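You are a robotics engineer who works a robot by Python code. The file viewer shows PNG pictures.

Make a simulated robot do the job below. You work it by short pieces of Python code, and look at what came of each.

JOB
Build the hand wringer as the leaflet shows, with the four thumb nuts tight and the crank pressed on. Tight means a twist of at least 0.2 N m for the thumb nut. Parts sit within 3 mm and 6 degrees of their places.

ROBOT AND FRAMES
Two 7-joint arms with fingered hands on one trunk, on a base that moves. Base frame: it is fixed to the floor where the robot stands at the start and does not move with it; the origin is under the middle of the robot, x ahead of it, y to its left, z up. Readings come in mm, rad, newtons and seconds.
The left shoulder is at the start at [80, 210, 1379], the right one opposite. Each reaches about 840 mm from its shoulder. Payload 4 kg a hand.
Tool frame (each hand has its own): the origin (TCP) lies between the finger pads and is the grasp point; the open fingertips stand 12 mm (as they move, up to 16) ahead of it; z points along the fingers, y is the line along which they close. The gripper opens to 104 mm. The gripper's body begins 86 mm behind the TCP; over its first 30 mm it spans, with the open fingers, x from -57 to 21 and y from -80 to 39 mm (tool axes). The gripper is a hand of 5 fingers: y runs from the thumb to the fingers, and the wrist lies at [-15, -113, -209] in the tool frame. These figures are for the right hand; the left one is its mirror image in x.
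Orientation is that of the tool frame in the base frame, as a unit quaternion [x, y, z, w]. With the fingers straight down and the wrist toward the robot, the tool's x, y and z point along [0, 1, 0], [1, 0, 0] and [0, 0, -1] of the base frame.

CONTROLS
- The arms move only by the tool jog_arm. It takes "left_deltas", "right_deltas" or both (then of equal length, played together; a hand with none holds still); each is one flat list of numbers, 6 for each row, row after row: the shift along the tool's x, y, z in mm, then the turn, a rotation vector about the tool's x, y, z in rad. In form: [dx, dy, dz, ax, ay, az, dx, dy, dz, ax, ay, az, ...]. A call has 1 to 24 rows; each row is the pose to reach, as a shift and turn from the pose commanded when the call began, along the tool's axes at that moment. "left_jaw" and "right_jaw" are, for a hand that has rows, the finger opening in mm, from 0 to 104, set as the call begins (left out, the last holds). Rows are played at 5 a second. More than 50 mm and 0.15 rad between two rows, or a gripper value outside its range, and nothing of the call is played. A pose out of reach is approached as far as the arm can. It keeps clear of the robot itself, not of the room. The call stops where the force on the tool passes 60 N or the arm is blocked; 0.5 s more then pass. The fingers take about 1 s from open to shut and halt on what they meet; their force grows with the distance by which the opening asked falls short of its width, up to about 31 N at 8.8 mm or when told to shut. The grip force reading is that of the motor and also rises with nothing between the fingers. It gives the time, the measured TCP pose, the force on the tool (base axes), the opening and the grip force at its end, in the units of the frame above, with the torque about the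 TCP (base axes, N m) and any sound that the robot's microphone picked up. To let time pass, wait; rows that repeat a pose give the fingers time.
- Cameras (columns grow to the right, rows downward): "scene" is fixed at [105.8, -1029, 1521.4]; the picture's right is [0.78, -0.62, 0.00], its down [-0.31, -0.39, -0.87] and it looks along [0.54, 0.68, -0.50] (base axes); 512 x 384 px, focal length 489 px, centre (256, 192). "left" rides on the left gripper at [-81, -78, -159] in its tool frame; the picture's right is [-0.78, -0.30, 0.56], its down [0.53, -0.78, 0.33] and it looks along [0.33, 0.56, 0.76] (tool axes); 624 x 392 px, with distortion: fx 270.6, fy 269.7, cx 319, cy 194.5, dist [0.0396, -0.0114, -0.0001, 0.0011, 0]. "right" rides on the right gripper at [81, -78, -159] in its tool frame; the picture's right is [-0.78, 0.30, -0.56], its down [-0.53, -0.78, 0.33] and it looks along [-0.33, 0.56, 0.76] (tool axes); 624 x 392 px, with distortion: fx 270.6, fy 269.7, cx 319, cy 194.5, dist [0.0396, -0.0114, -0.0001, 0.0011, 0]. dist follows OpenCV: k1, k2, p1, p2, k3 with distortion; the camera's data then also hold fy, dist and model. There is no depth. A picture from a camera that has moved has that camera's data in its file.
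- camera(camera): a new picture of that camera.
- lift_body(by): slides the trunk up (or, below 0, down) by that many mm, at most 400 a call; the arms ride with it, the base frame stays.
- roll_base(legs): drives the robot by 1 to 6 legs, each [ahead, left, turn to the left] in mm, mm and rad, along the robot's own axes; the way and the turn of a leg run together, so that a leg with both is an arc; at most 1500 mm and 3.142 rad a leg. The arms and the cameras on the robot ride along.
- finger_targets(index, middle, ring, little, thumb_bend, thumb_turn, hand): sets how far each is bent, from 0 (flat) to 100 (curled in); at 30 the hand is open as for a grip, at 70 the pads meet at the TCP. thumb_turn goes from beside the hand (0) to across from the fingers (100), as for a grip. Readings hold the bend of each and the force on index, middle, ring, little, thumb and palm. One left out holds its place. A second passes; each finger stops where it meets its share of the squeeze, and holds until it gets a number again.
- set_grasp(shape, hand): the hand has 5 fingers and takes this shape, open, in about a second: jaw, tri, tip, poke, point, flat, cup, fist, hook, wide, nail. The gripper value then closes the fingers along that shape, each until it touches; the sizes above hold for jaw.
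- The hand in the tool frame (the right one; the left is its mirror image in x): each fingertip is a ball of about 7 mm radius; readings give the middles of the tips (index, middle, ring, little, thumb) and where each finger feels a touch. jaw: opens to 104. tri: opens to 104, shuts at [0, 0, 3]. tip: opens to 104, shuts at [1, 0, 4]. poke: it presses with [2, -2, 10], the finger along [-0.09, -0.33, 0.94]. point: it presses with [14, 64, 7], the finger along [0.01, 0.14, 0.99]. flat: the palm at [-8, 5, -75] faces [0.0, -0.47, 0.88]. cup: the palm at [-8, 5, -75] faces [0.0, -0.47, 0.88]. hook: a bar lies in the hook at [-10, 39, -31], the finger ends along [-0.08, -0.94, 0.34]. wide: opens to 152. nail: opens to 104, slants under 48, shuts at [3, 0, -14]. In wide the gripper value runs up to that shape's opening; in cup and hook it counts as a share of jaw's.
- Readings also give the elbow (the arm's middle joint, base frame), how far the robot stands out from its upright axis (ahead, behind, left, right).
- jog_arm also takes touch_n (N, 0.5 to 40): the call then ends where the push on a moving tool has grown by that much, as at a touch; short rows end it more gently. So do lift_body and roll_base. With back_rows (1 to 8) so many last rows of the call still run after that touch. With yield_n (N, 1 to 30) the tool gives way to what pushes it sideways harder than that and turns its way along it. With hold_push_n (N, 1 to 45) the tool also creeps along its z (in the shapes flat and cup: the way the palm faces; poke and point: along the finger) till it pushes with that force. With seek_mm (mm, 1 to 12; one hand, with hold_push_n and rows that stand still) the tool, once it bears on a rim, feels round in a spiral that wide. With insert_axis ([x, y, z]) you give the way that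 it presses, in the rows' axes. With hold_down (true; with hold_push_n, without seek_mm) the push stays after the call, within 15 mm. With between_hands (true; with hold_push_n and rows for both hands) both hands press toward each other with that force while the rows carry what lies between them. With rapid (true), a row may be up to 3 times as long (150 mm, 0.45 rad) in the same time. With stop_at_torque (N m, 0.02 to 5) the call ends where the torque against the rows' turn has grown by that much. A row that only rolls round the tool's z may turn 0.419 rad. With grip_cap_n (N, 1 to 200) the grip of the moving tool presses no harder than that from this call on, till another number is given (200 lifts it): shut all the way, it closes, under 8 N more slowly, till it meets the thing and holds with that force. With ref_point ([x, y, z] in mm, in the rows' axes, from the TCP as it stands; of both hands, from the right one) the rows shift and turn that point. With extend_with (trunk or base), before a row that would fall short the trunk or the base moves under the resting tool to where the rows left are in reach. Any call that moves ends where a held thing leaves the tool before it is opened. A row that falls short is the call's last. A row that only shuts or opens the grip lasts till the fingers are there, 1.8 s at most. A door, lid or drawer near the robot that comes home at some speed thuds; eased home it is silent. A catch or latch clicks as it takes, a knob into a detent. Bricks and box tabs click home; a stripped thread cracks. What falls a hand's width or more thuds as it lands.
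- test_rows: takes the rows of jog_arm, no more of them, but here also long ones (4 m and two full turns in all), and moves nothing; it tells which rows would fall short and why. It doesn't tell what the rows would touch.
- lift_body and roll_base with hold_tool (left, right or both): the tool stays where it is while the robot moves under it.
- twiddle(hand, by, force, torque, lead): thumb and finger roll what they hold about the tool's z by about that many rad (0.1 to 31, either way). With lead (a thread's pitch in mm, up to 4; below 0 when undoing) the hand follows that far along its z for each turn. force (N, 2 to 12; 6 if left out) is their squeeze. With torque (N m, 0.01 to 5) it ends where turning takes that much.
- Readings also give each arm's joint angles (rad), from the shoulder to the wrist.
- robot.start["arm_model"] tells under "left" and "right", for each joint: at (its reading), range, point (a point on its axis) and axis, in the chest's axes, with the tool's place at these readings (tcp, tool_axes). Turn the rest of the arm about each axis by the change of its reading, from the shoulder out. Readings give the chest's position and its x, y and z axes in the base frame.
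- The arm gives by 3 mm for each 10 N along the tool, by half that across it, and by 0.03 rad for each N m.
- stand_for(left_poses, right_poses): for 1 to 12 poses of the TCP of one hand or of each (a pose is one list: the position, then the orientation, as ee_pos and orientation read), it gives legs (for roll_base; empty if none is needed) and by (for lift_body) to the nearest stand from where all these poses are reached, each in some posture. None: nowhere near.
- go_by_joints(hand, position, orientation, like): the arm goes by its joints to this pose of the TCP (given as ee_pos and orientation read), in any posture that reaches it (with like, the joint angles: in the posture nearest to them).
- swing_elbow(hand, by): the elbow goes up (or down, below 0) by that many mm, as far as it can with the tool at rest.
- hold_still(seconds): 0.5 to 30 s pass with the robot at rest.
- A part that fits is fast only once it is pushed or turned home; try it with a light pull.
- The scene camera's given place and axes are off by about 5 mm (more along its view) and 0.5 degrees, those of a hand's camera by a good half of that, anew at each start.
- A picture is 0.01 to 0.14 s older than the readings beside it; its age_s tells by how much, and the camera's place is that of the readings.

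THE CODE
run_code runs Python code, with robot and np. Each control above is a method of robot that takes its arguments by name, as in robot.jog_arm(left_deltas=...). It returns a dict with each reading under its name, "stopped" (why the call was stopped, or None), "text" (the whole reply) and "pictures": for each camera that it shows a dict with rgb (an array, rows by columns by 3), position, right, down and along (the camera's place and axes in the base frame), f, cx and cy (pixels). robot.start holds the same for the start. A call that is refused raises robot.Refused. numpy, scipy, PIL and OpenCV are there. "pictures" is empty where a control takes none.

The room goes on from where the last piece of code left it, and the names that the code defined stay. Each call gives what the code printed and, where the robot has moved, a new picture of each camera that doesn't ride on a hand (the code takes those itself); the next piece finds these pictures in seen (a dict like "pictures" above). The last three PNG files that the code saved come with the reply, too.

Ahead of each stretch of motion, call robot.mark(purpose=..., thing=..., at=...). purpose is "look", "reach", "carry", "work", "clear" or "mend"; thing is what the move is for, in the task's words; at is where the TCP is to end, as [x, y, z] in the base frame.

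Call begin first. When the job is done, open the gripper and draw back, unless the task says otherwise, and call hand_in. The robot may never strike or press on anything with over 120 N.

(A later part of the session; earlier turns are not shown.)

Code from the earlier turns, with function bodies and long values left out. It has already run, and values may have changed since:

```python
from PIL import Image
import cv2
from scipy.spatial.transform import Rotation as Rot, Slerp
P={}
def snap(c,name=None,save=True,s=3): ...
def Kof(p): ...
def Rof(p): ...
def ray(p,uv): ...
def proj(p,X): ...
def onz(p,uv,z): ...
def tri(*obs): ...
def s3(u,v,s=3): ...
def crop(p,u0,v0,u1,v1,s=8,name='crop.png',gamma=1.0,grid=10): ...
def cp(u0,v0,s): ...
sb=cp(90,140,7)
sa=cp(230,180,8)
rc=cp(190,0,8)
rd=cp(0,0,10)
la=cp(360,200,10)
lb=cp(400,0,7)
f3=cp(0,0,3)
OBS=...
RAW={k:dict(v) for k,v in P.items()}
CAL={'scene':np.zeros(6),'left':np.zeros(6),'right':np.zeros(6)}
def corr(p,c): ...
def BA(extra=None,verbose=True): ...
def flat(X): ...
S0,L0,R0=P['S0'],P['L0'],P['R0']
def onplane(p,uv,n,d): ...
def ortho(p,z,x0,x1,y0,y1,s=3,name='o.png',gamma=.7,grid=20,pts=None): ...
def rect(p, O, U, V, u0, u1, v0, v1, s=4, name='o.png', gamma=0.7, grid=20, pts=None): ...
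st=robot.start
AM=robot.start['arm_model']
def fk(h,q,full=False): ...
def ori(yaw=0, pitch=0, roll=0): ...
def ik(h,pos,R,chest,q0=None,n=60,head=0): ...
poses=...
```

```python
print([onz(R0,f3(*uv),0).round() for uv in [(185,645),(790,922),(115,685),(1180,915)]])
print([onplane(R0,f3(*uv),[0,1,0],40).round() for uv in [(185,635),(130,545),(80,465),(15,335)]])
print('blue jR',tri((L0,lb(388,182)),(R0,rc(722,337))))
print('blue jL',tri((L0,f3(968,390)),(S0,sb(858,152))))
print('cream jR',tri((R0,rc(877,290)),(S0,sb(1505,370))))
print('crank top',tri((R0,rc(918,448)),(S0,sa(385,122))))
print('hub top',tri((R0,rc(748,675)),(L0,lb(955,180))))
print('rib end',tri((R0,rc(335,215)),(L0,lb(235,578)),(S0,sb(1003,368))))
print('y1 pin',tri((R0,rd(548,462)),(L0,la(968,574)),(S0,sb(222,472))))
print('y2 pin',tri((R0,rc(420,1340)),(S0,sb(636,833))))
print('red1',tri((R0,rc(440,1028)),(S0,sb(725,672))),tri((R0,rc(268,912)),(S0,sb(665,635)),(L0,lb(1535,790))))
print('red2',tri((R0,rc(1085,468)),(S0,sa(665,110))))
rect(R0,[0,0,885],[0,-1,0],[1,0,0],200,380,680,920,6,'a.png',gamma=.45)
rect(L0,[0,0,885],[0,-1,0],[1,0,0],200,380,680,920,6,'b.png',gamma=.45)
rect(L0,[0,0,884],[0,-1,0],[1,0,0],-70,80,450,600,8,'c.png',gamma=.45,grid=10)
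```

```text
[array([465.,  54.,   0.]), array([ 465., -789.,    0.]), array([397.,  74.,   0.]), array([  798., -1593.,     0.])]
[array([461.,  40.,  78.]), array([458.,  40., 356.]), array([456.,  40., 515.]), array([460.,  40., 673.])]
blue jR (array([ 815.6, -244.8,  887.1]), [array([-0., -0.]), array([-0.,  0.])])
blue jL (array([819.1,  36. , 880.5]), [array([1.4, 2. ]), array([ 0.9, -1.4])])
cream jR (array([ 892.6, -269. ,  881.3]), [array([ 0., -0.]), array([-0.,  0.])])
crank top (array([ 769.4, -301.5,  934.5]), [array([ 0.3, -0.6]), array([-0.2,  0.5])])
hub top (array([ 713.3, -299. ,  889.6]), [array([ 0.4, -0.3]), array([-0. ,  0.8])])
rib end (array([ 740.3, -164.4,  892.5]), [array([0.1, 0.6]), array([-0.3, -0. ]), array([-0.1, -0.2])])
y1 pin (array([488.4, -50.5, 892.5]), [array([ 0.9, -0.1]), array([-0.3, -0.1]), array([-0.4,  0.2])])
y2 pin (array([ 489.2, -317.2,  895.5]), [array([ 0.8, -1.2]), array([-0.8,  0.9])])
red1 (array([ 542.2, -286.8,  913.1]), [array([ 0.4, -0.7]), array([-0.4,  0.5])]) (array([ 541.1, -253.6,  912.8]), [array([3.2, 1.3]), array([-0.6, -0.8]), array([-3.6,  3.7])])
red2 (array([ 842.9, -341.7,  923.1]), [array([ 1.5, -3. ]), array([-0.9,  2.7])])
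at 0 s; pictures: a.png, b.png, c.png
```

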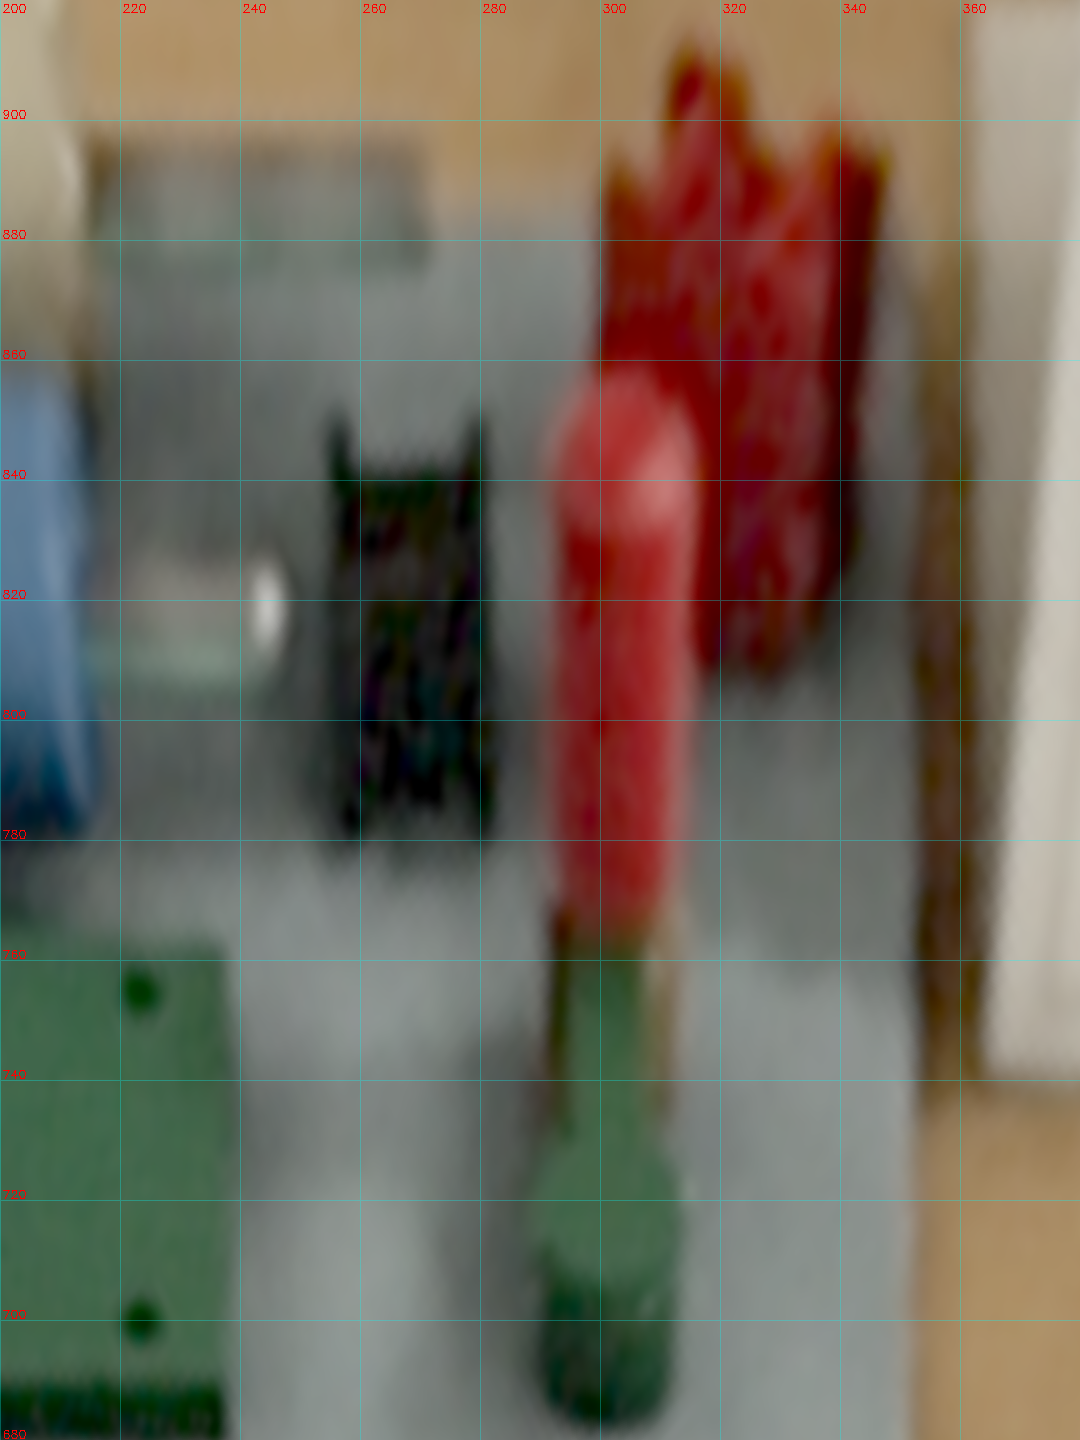

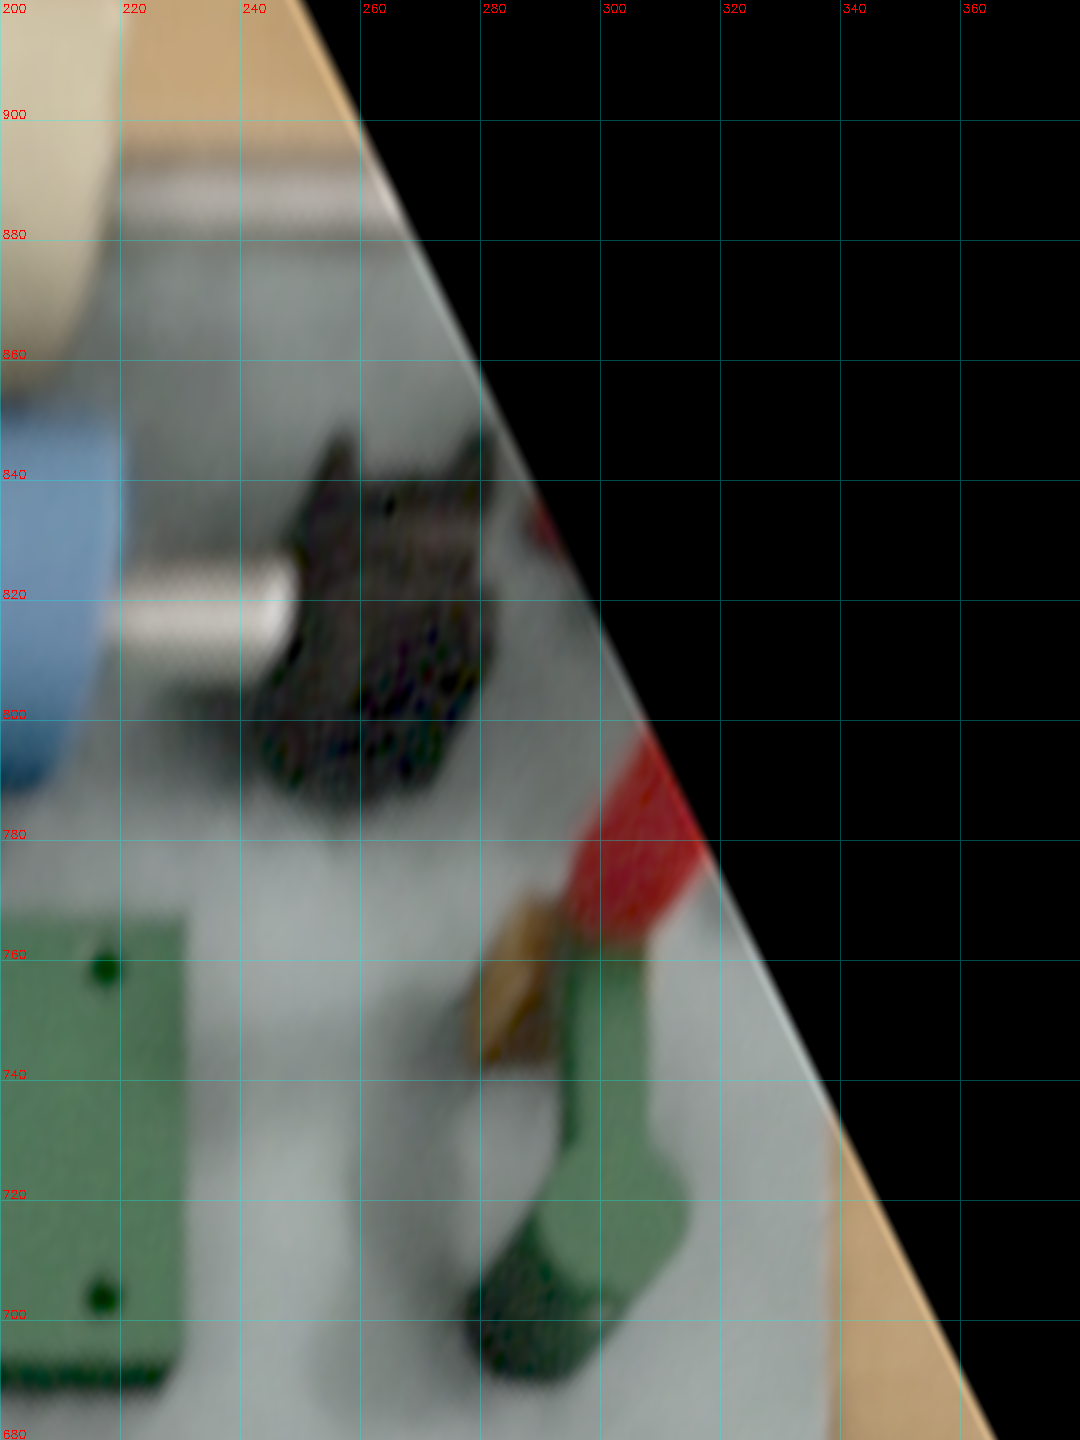

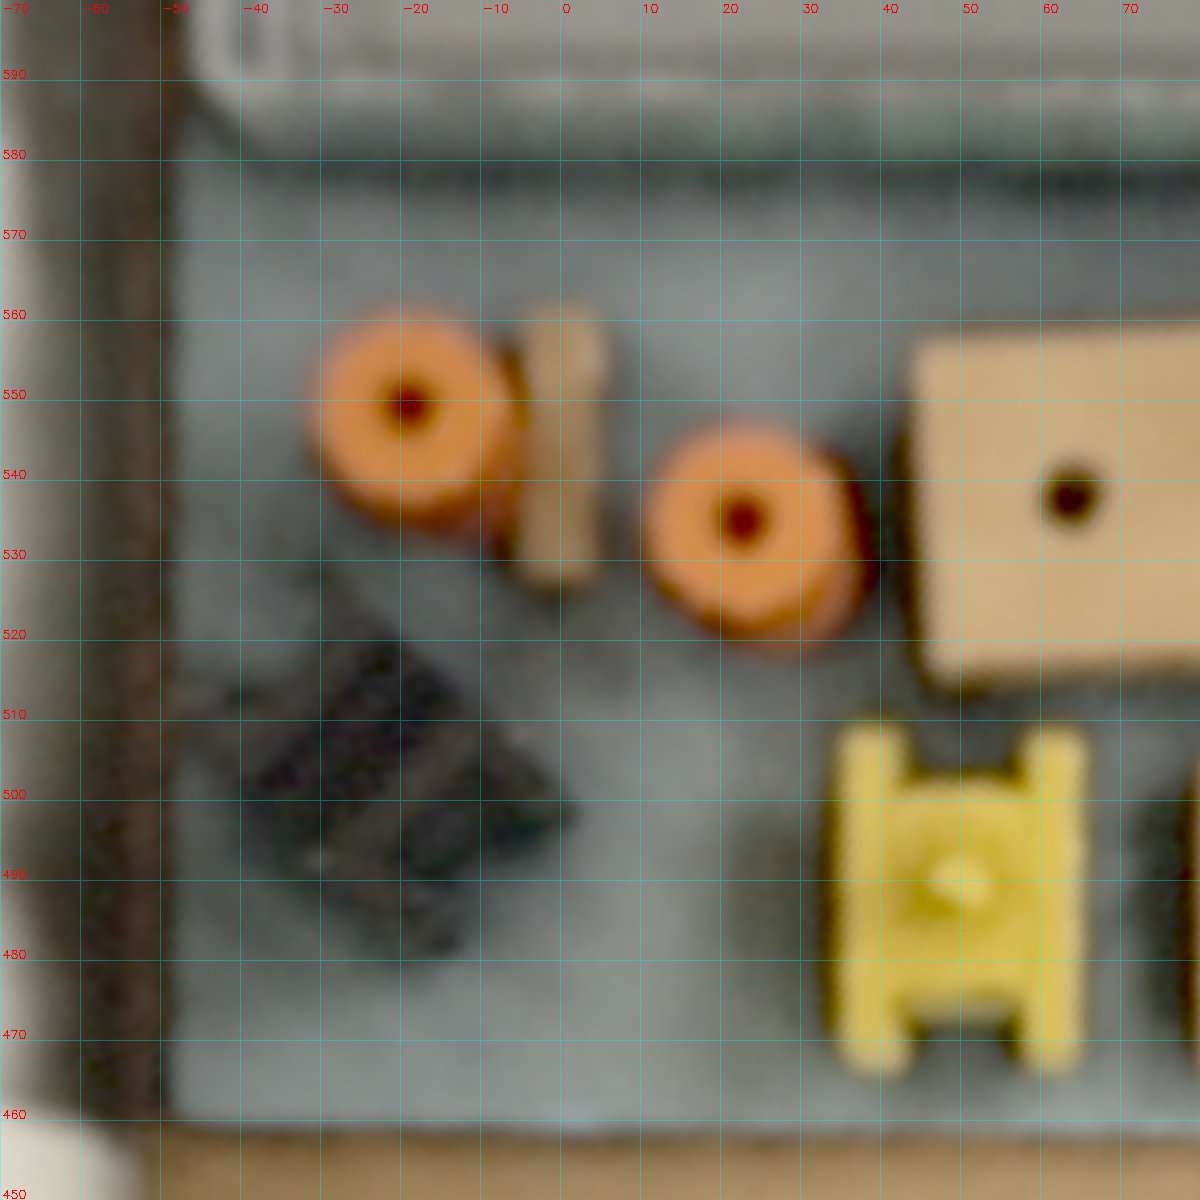

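```python
def ikm(h,p,R,ch,seeds=4):
    rs=np.random.RandomState(0); best=None; lo,hi=np.array(AM[h]['range']).T
    for k in range(seeds):
        q0=np.array(AM[h]['at'])+(rs.randn(7)*.6 if k else 0); r=ik(h,p,R,ch,np.clip(q0,lo,hi),n=50)
        if best is None or (round(r[1]/3),-r[2])<(round(best[1]/3),-best[2]): best=r
        if best[1]<1 and best[2]>.3: break
    return best
posesL={'tray':([636,-69,880],ori()),'trayP':([624,-575,885],ori()),'trayHi':([624,-575,1090],ori()),'cream':([885,-100,885],ori(0,0)),'blk1':([503,22,875],ori(-40,0,45)),'blk2':([810,-268,875],ori(-90,0,42)),'red2':([835,-320,900],ori(-50,0,25)),'red1':([530,-267,900],ori(0,0,10)),
'or1':([549,19,878],ori(0,0,35)),'y1':([489,-49,872],ori(-90,0,10)),'b2':([488,-175,870],ori()),'Lup':([624,-450,1070],ori(-90,10,20)),'Rup':([624,-701,1070],ori(-90,10,20)),'RupA':([614,-701,1070],ori(-90,10,45)),'RupA2':([614,-701,930],ori(-90,10,62)),'LupA2':([614,-450,950],ori(-90,10,62)),'nutL':([655,-450,1060],ori(-30))}
posesR={'red1':([530,-267,900],ori(0,0,0)),'y2':([486,-319,872],ori(120)),'nut1':([661,-239,875],ori(45)),'Lup':([624,-450,1070],ori(90,10,-10)),'Rup':([624,-701,1070],ori(90,10,-10)),'nutR':([655,-701,1060],ori(30)),'crank':([769,-301,925],ori(20,10)),'crankOn':([624,-800,930],ori(90,70))}
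for by,dz in((-370,-100),(-370,-160),(-430,-100),(-430,-160)):
    ch=np.array([148,by,1379+dz]); print(ch)
    for h,ps in(('left',posesL),('right',posesR)):
        print('  ',h,{k:(int(r[1]),round(float(r[2]),2)) for k,(p,R) in ps.items() for r in [ikm(h,p,R,ch)]})
```

```text
[ 148 -370 1279]
   left {'tray': (0, 0.73), 'trayP': (0, 0.73), 'trayHi': (0, 0.49), 'cream': (0, 0.35), 'blk1': (0, 0.55), 'blk2': (0, 0.92), 'red2': (0, 0.83), 'red1': (0, 0.54), 'or1': (0, 0.65), 'y1': (0, 0.05), 'b2': (0, 0.41), 'Lup': (0, 0.63), 'Rup': (0, 0.83), 'RupA': (0, 1.08), 'RupA2': (0, 0.88), 'LupA2': (0, 0.82), 'nutL': (0, 0.36)}
   right {'red1': (0, 0.4), 'y2': (0, 0.68), 'nut1': (0, 0.99), 'Lup': (0, 0.71), 'Rup': (0, 0.36), 'nutR': (0, 0.64), 'crank': (0, 1.05), 'crankOn': (813, 0.0)}
[ 148 -370 1219]
   left {'tray': (0, 0.52), 'trayP': (0, 0.61), 'trayHi': (0, 0.48), 'cream': (0, 0.53), 'blk1': (0, 0.45), 'blk2': (0, 0.95), 'red2': (0, 0.94), 'red1': (0, 0.33), 'or1': (0, 0.5), 'y1': (0, 0.18), 'b2': (0, 0.25), 'Lup': (0, 0.7), 'Rup': (0, 0.81), 'RupA': (0, 0.95), 'RupA2': (0, 1.04), 'LupA2': (0, 0.68), 'nutL': (0, 0.35)}
   right {'red1': (0, 0.27), 'y2': (0, 0.69), 'nut1': (0, 0.83), 'Lup': (0, 0.66), 'Rup': (0, 0.3), 'nutR': (0, 0.64), 'crank': (0, 0.89), 'crankOn': (754, 0.0)}
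[ 148 -430 1279]
   left {'tray': (0, 0.68), 'trayP': (0, 0.69), 'trayHi': (0, 0.5), 'cream': (0, 0.19), 'blk1': (0, 0.65), 'blk2': (0, 0.89), 'red2': (0, 0.9), 'red1': (0, 0.47), 'or1': (0, 0.73), 'y1': (0, 0.22), 'b2': (0, 0.44), 'Lup': (0, 0.65), 'Rup': (0, 0.79), 'RupA': (0, 0.98), 'RupA2': (0, 1.15), 'LupA2': (0, 0.74), 'nutL': (0, 0.34)}
   right {'red1': (0, 0.39), 'y2': (0, 0.72), 'nut1': (0, 0.9), 'Lup': (0, 0.75), 'Rup': (0, 0.45), 'nutR': (0, 0.68), 'crank': (0, 0.88), 'crankOn': (682, 0.0)}
[ 148 -430 1219]
   left {'tray': (0, 0.49), 'trayP': (0, 0.57), 'trayHi': (0, 0.49), 'cream': (0, 0.42), 'blk1': (0, 0.59), 'blk2': (0, 0.88), 'red2': (0, 0.9), 'red1': (0, 0.35), 'or1': (0, 0.58), 'y1': (0, 0.16), 'b2': (0, 0.28), 'Lup': (0, 0.74), 'Rup': (0, 0.7), 'RupA': (0, 0.84), 'RupA2': (0, 1.22), 'LupA2': (0, 0.59), 'nutL': (0, 0.58)}
   right {'red1': (0, 0.28), 'y2': (0, 0.71), 'nut1': (0, 0.9), 'Lup': (0, 0.72), 'Rup': (0, 0.4), 'nutR': (0, 0.68), 'crank': (0, 0.93), 'crankOn': (560, 0.0)}
at 0 s; pictures: none, as the robot has not moved
```

```python
ST={}
def upd(r):
    ST.update({k:v for k,v in r.items() if k not in('pictures','text')}); return r
def pose(h): return np.array(ST[h+'_ee_pos'],float),Rot.from_quat(ST[h+'_orientation']).as_matrix()
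def show(r,h=None):
    print('t',r['clock'],'stopped:',r['stopped'])
    for l in r['text'].split('\n'):
        k=l.split(':')[0]
        if k not in r and l.strip(): print('  >',l)
    for k in ([h] if h else ['left','right']):
        print(' ',k,'pos',r[k+'_ee_pos'],'F',r[k+'_ft_force'],'T',r[k+'_wrist_torque'],'w',r[k+'_grip_width'],'gf',r[k+'_gripper_force'],'ff',r[k+'_finger forces'],'elbow',r[k+'_elbow'])
robot.mark(purpose='reach',thing='drip tray',at=[638,-400,1110])
r=upd(robot.roll_base(legs=[[145,-407,0]]))
print(r['text'])
def snap(c,name,save=True,s=3,gamma=.8):
    r=robot.camera(camera=c); upd(r); p=r['pictures'][c]
    p['state']={k:v for k,v in r.items() if k not in('pictures','text')}
    RAW[name]=p; P[name]=corr(p,CAL[c]); P[name]['cam']=c
    if save:
        a=(255*(p['rgb']/255.)**gamma).astype(np.uint8)
        Image.fromarray(cv2.resize(a,None,fx=s,fy=s,interpolation=cv2.INTER_CUBIC)).save(c+'.png')
    return P[name]
L1=snap('left','L1');R1=snap('right','R1')
```

```text
clock: 3.3
left_ee_pos: [638.9, -400.7, 1108.8]
left_orientation: [0.709, 0.705, 0.0, -0.002]
left_ft_force: [-0.2, 0.5, -0.2]
left_wrist_torque: [0.01, 0.0, 0.03]
left_grip_width: 103.7
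left_gripper_force: 0.0
left_shape: jaw
left_bend: [30.0, 30.0, 30.0, 30.0, 30.0, 97.0]
left_finger forces: [0.0, 0.0, 0.1, 0.0, 0.0, 0.0]
left_fingertips: [[-5.9, 58.1, 2.9], [11.1, 58.7, 3.5], [27.3, 60.0, -0.9], [43.2, 56.4, -18.4], [0.0, -58.9, 1.9]]
left_joint angles: [-0.679, 0.539, 0.152, 1.737, -0.387, -1.676, 0.365]
left_elbow: [327.3, -283.1, 1110.1]
right_ee_pos: [467.5, -779.9, 1122.0]
right_orientation: [0.709, 0.705, -0.001, -0.001]
right_ft_force: [0.4, -0.5, -0.8]
right_wrist_torque: [-0.02, 0.01, 0.01]
right_grip_width: 103.5
right_gripper_force: 0.0
right_shape: jaw
right_bend: [30.0, 30.0, 30.0, 30.0, 30.0, 97.0]
right_finger forces: [0.0, 0.0, 0.0, 0.0, 0.1, 0.0]
right_fingertips: [[6.1, 57.9, 3.5], [-10.8, 58.8, 4.1], [-27.9, 59.4, -0.3], [-42.7, 57.3, -18.5], [-0.2, -58.3, 2.1]]
right_joint angles: [0.85, 0.239, 0.103, 2.246, 0.546, -2.012, -0.595]
right_elbow: [259.0, -651.4, 1084.8]
trunk travel left (down, up): [-754.0, 86.0]
robot x, y, heading: [146.0, -404.8, -0.004]
stands out: [570.0, 270.0, 299.0, 438.0]
chest position: [149.4, -406.3, 1378.3]
chest axes: [[1.0, -0.0046, -0.002], [0.0046, 1.0, 0.0013], [0.002, -0.0013, 1.0]]
at 3 s; pictures: scene, left.png, right.png
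```

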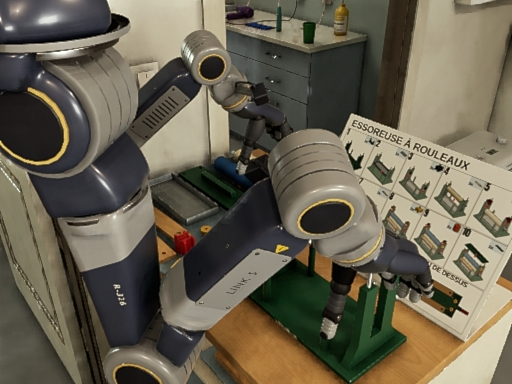

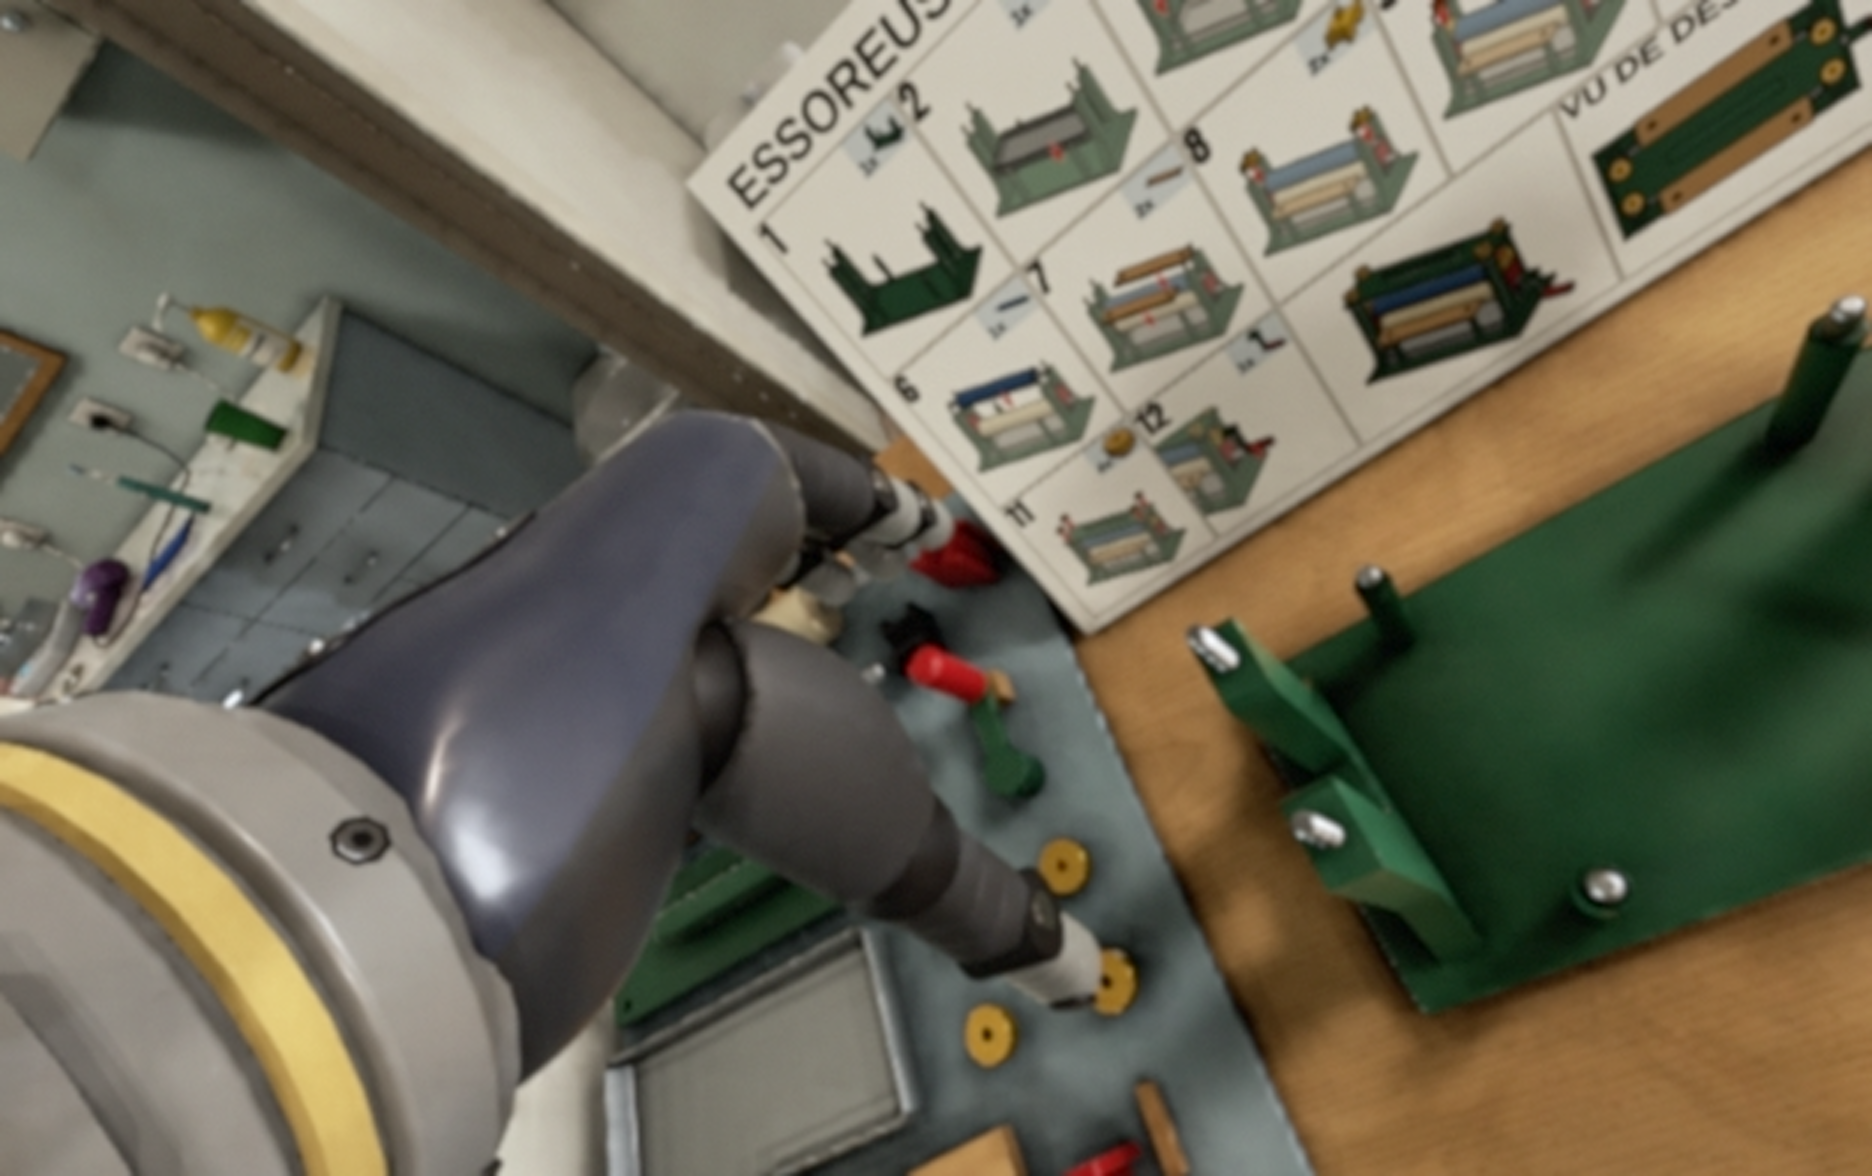

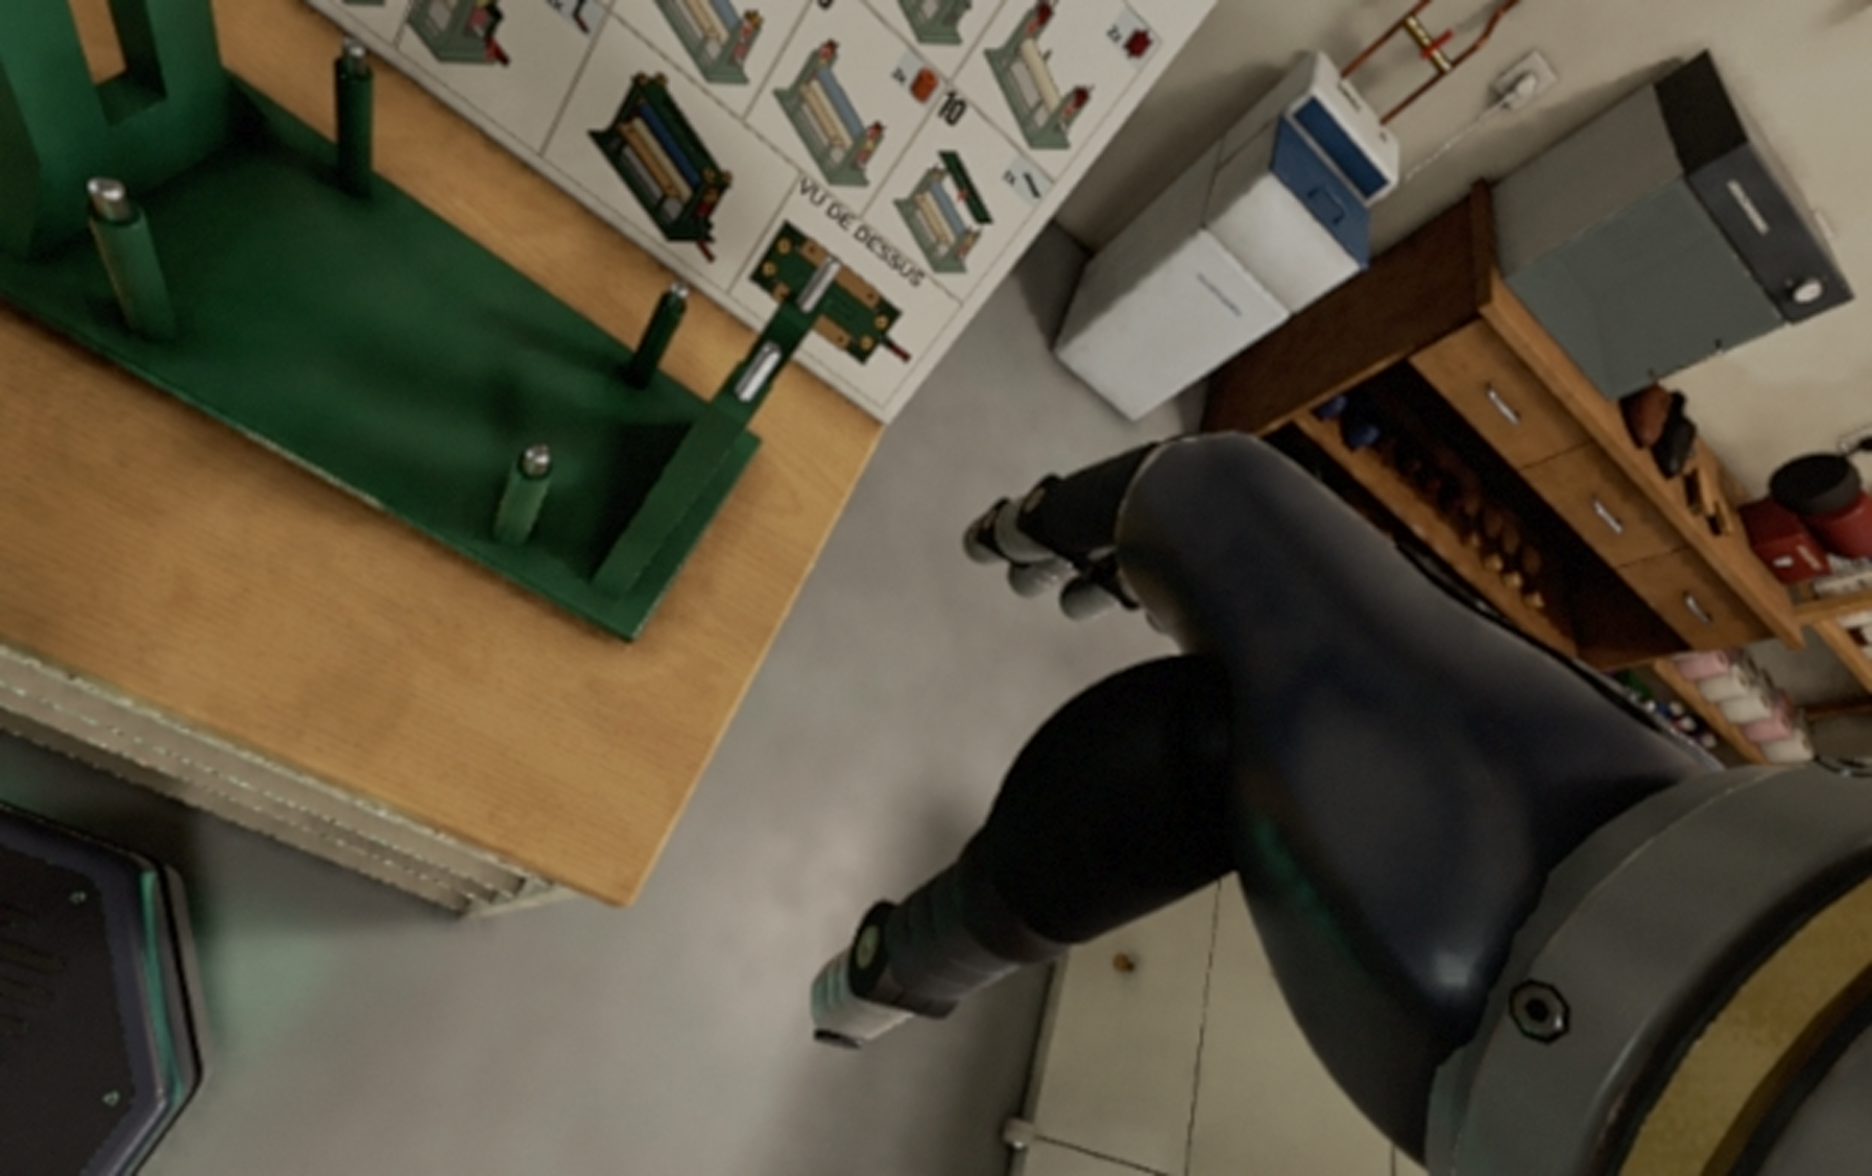

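```python
n=np.array([1085.5-861,0,-(906.5-771.6)]);n/=np.linalg.norm(n); V=np.array([-n[2],0,n[0]])
rect(L1,[771.6,-369.5,861],[0,-1,0],V,0,420,0,220,4,'a.png',gamma=.6,grid=0)
crop(L1,385,175,560,345,9,'b.png',gamma=.6)
crop(R1,150,70,300,225,10,'c.png',gamma=.55)
```

```text
at 3 s; pictures: a.png, b.png, c.png
```

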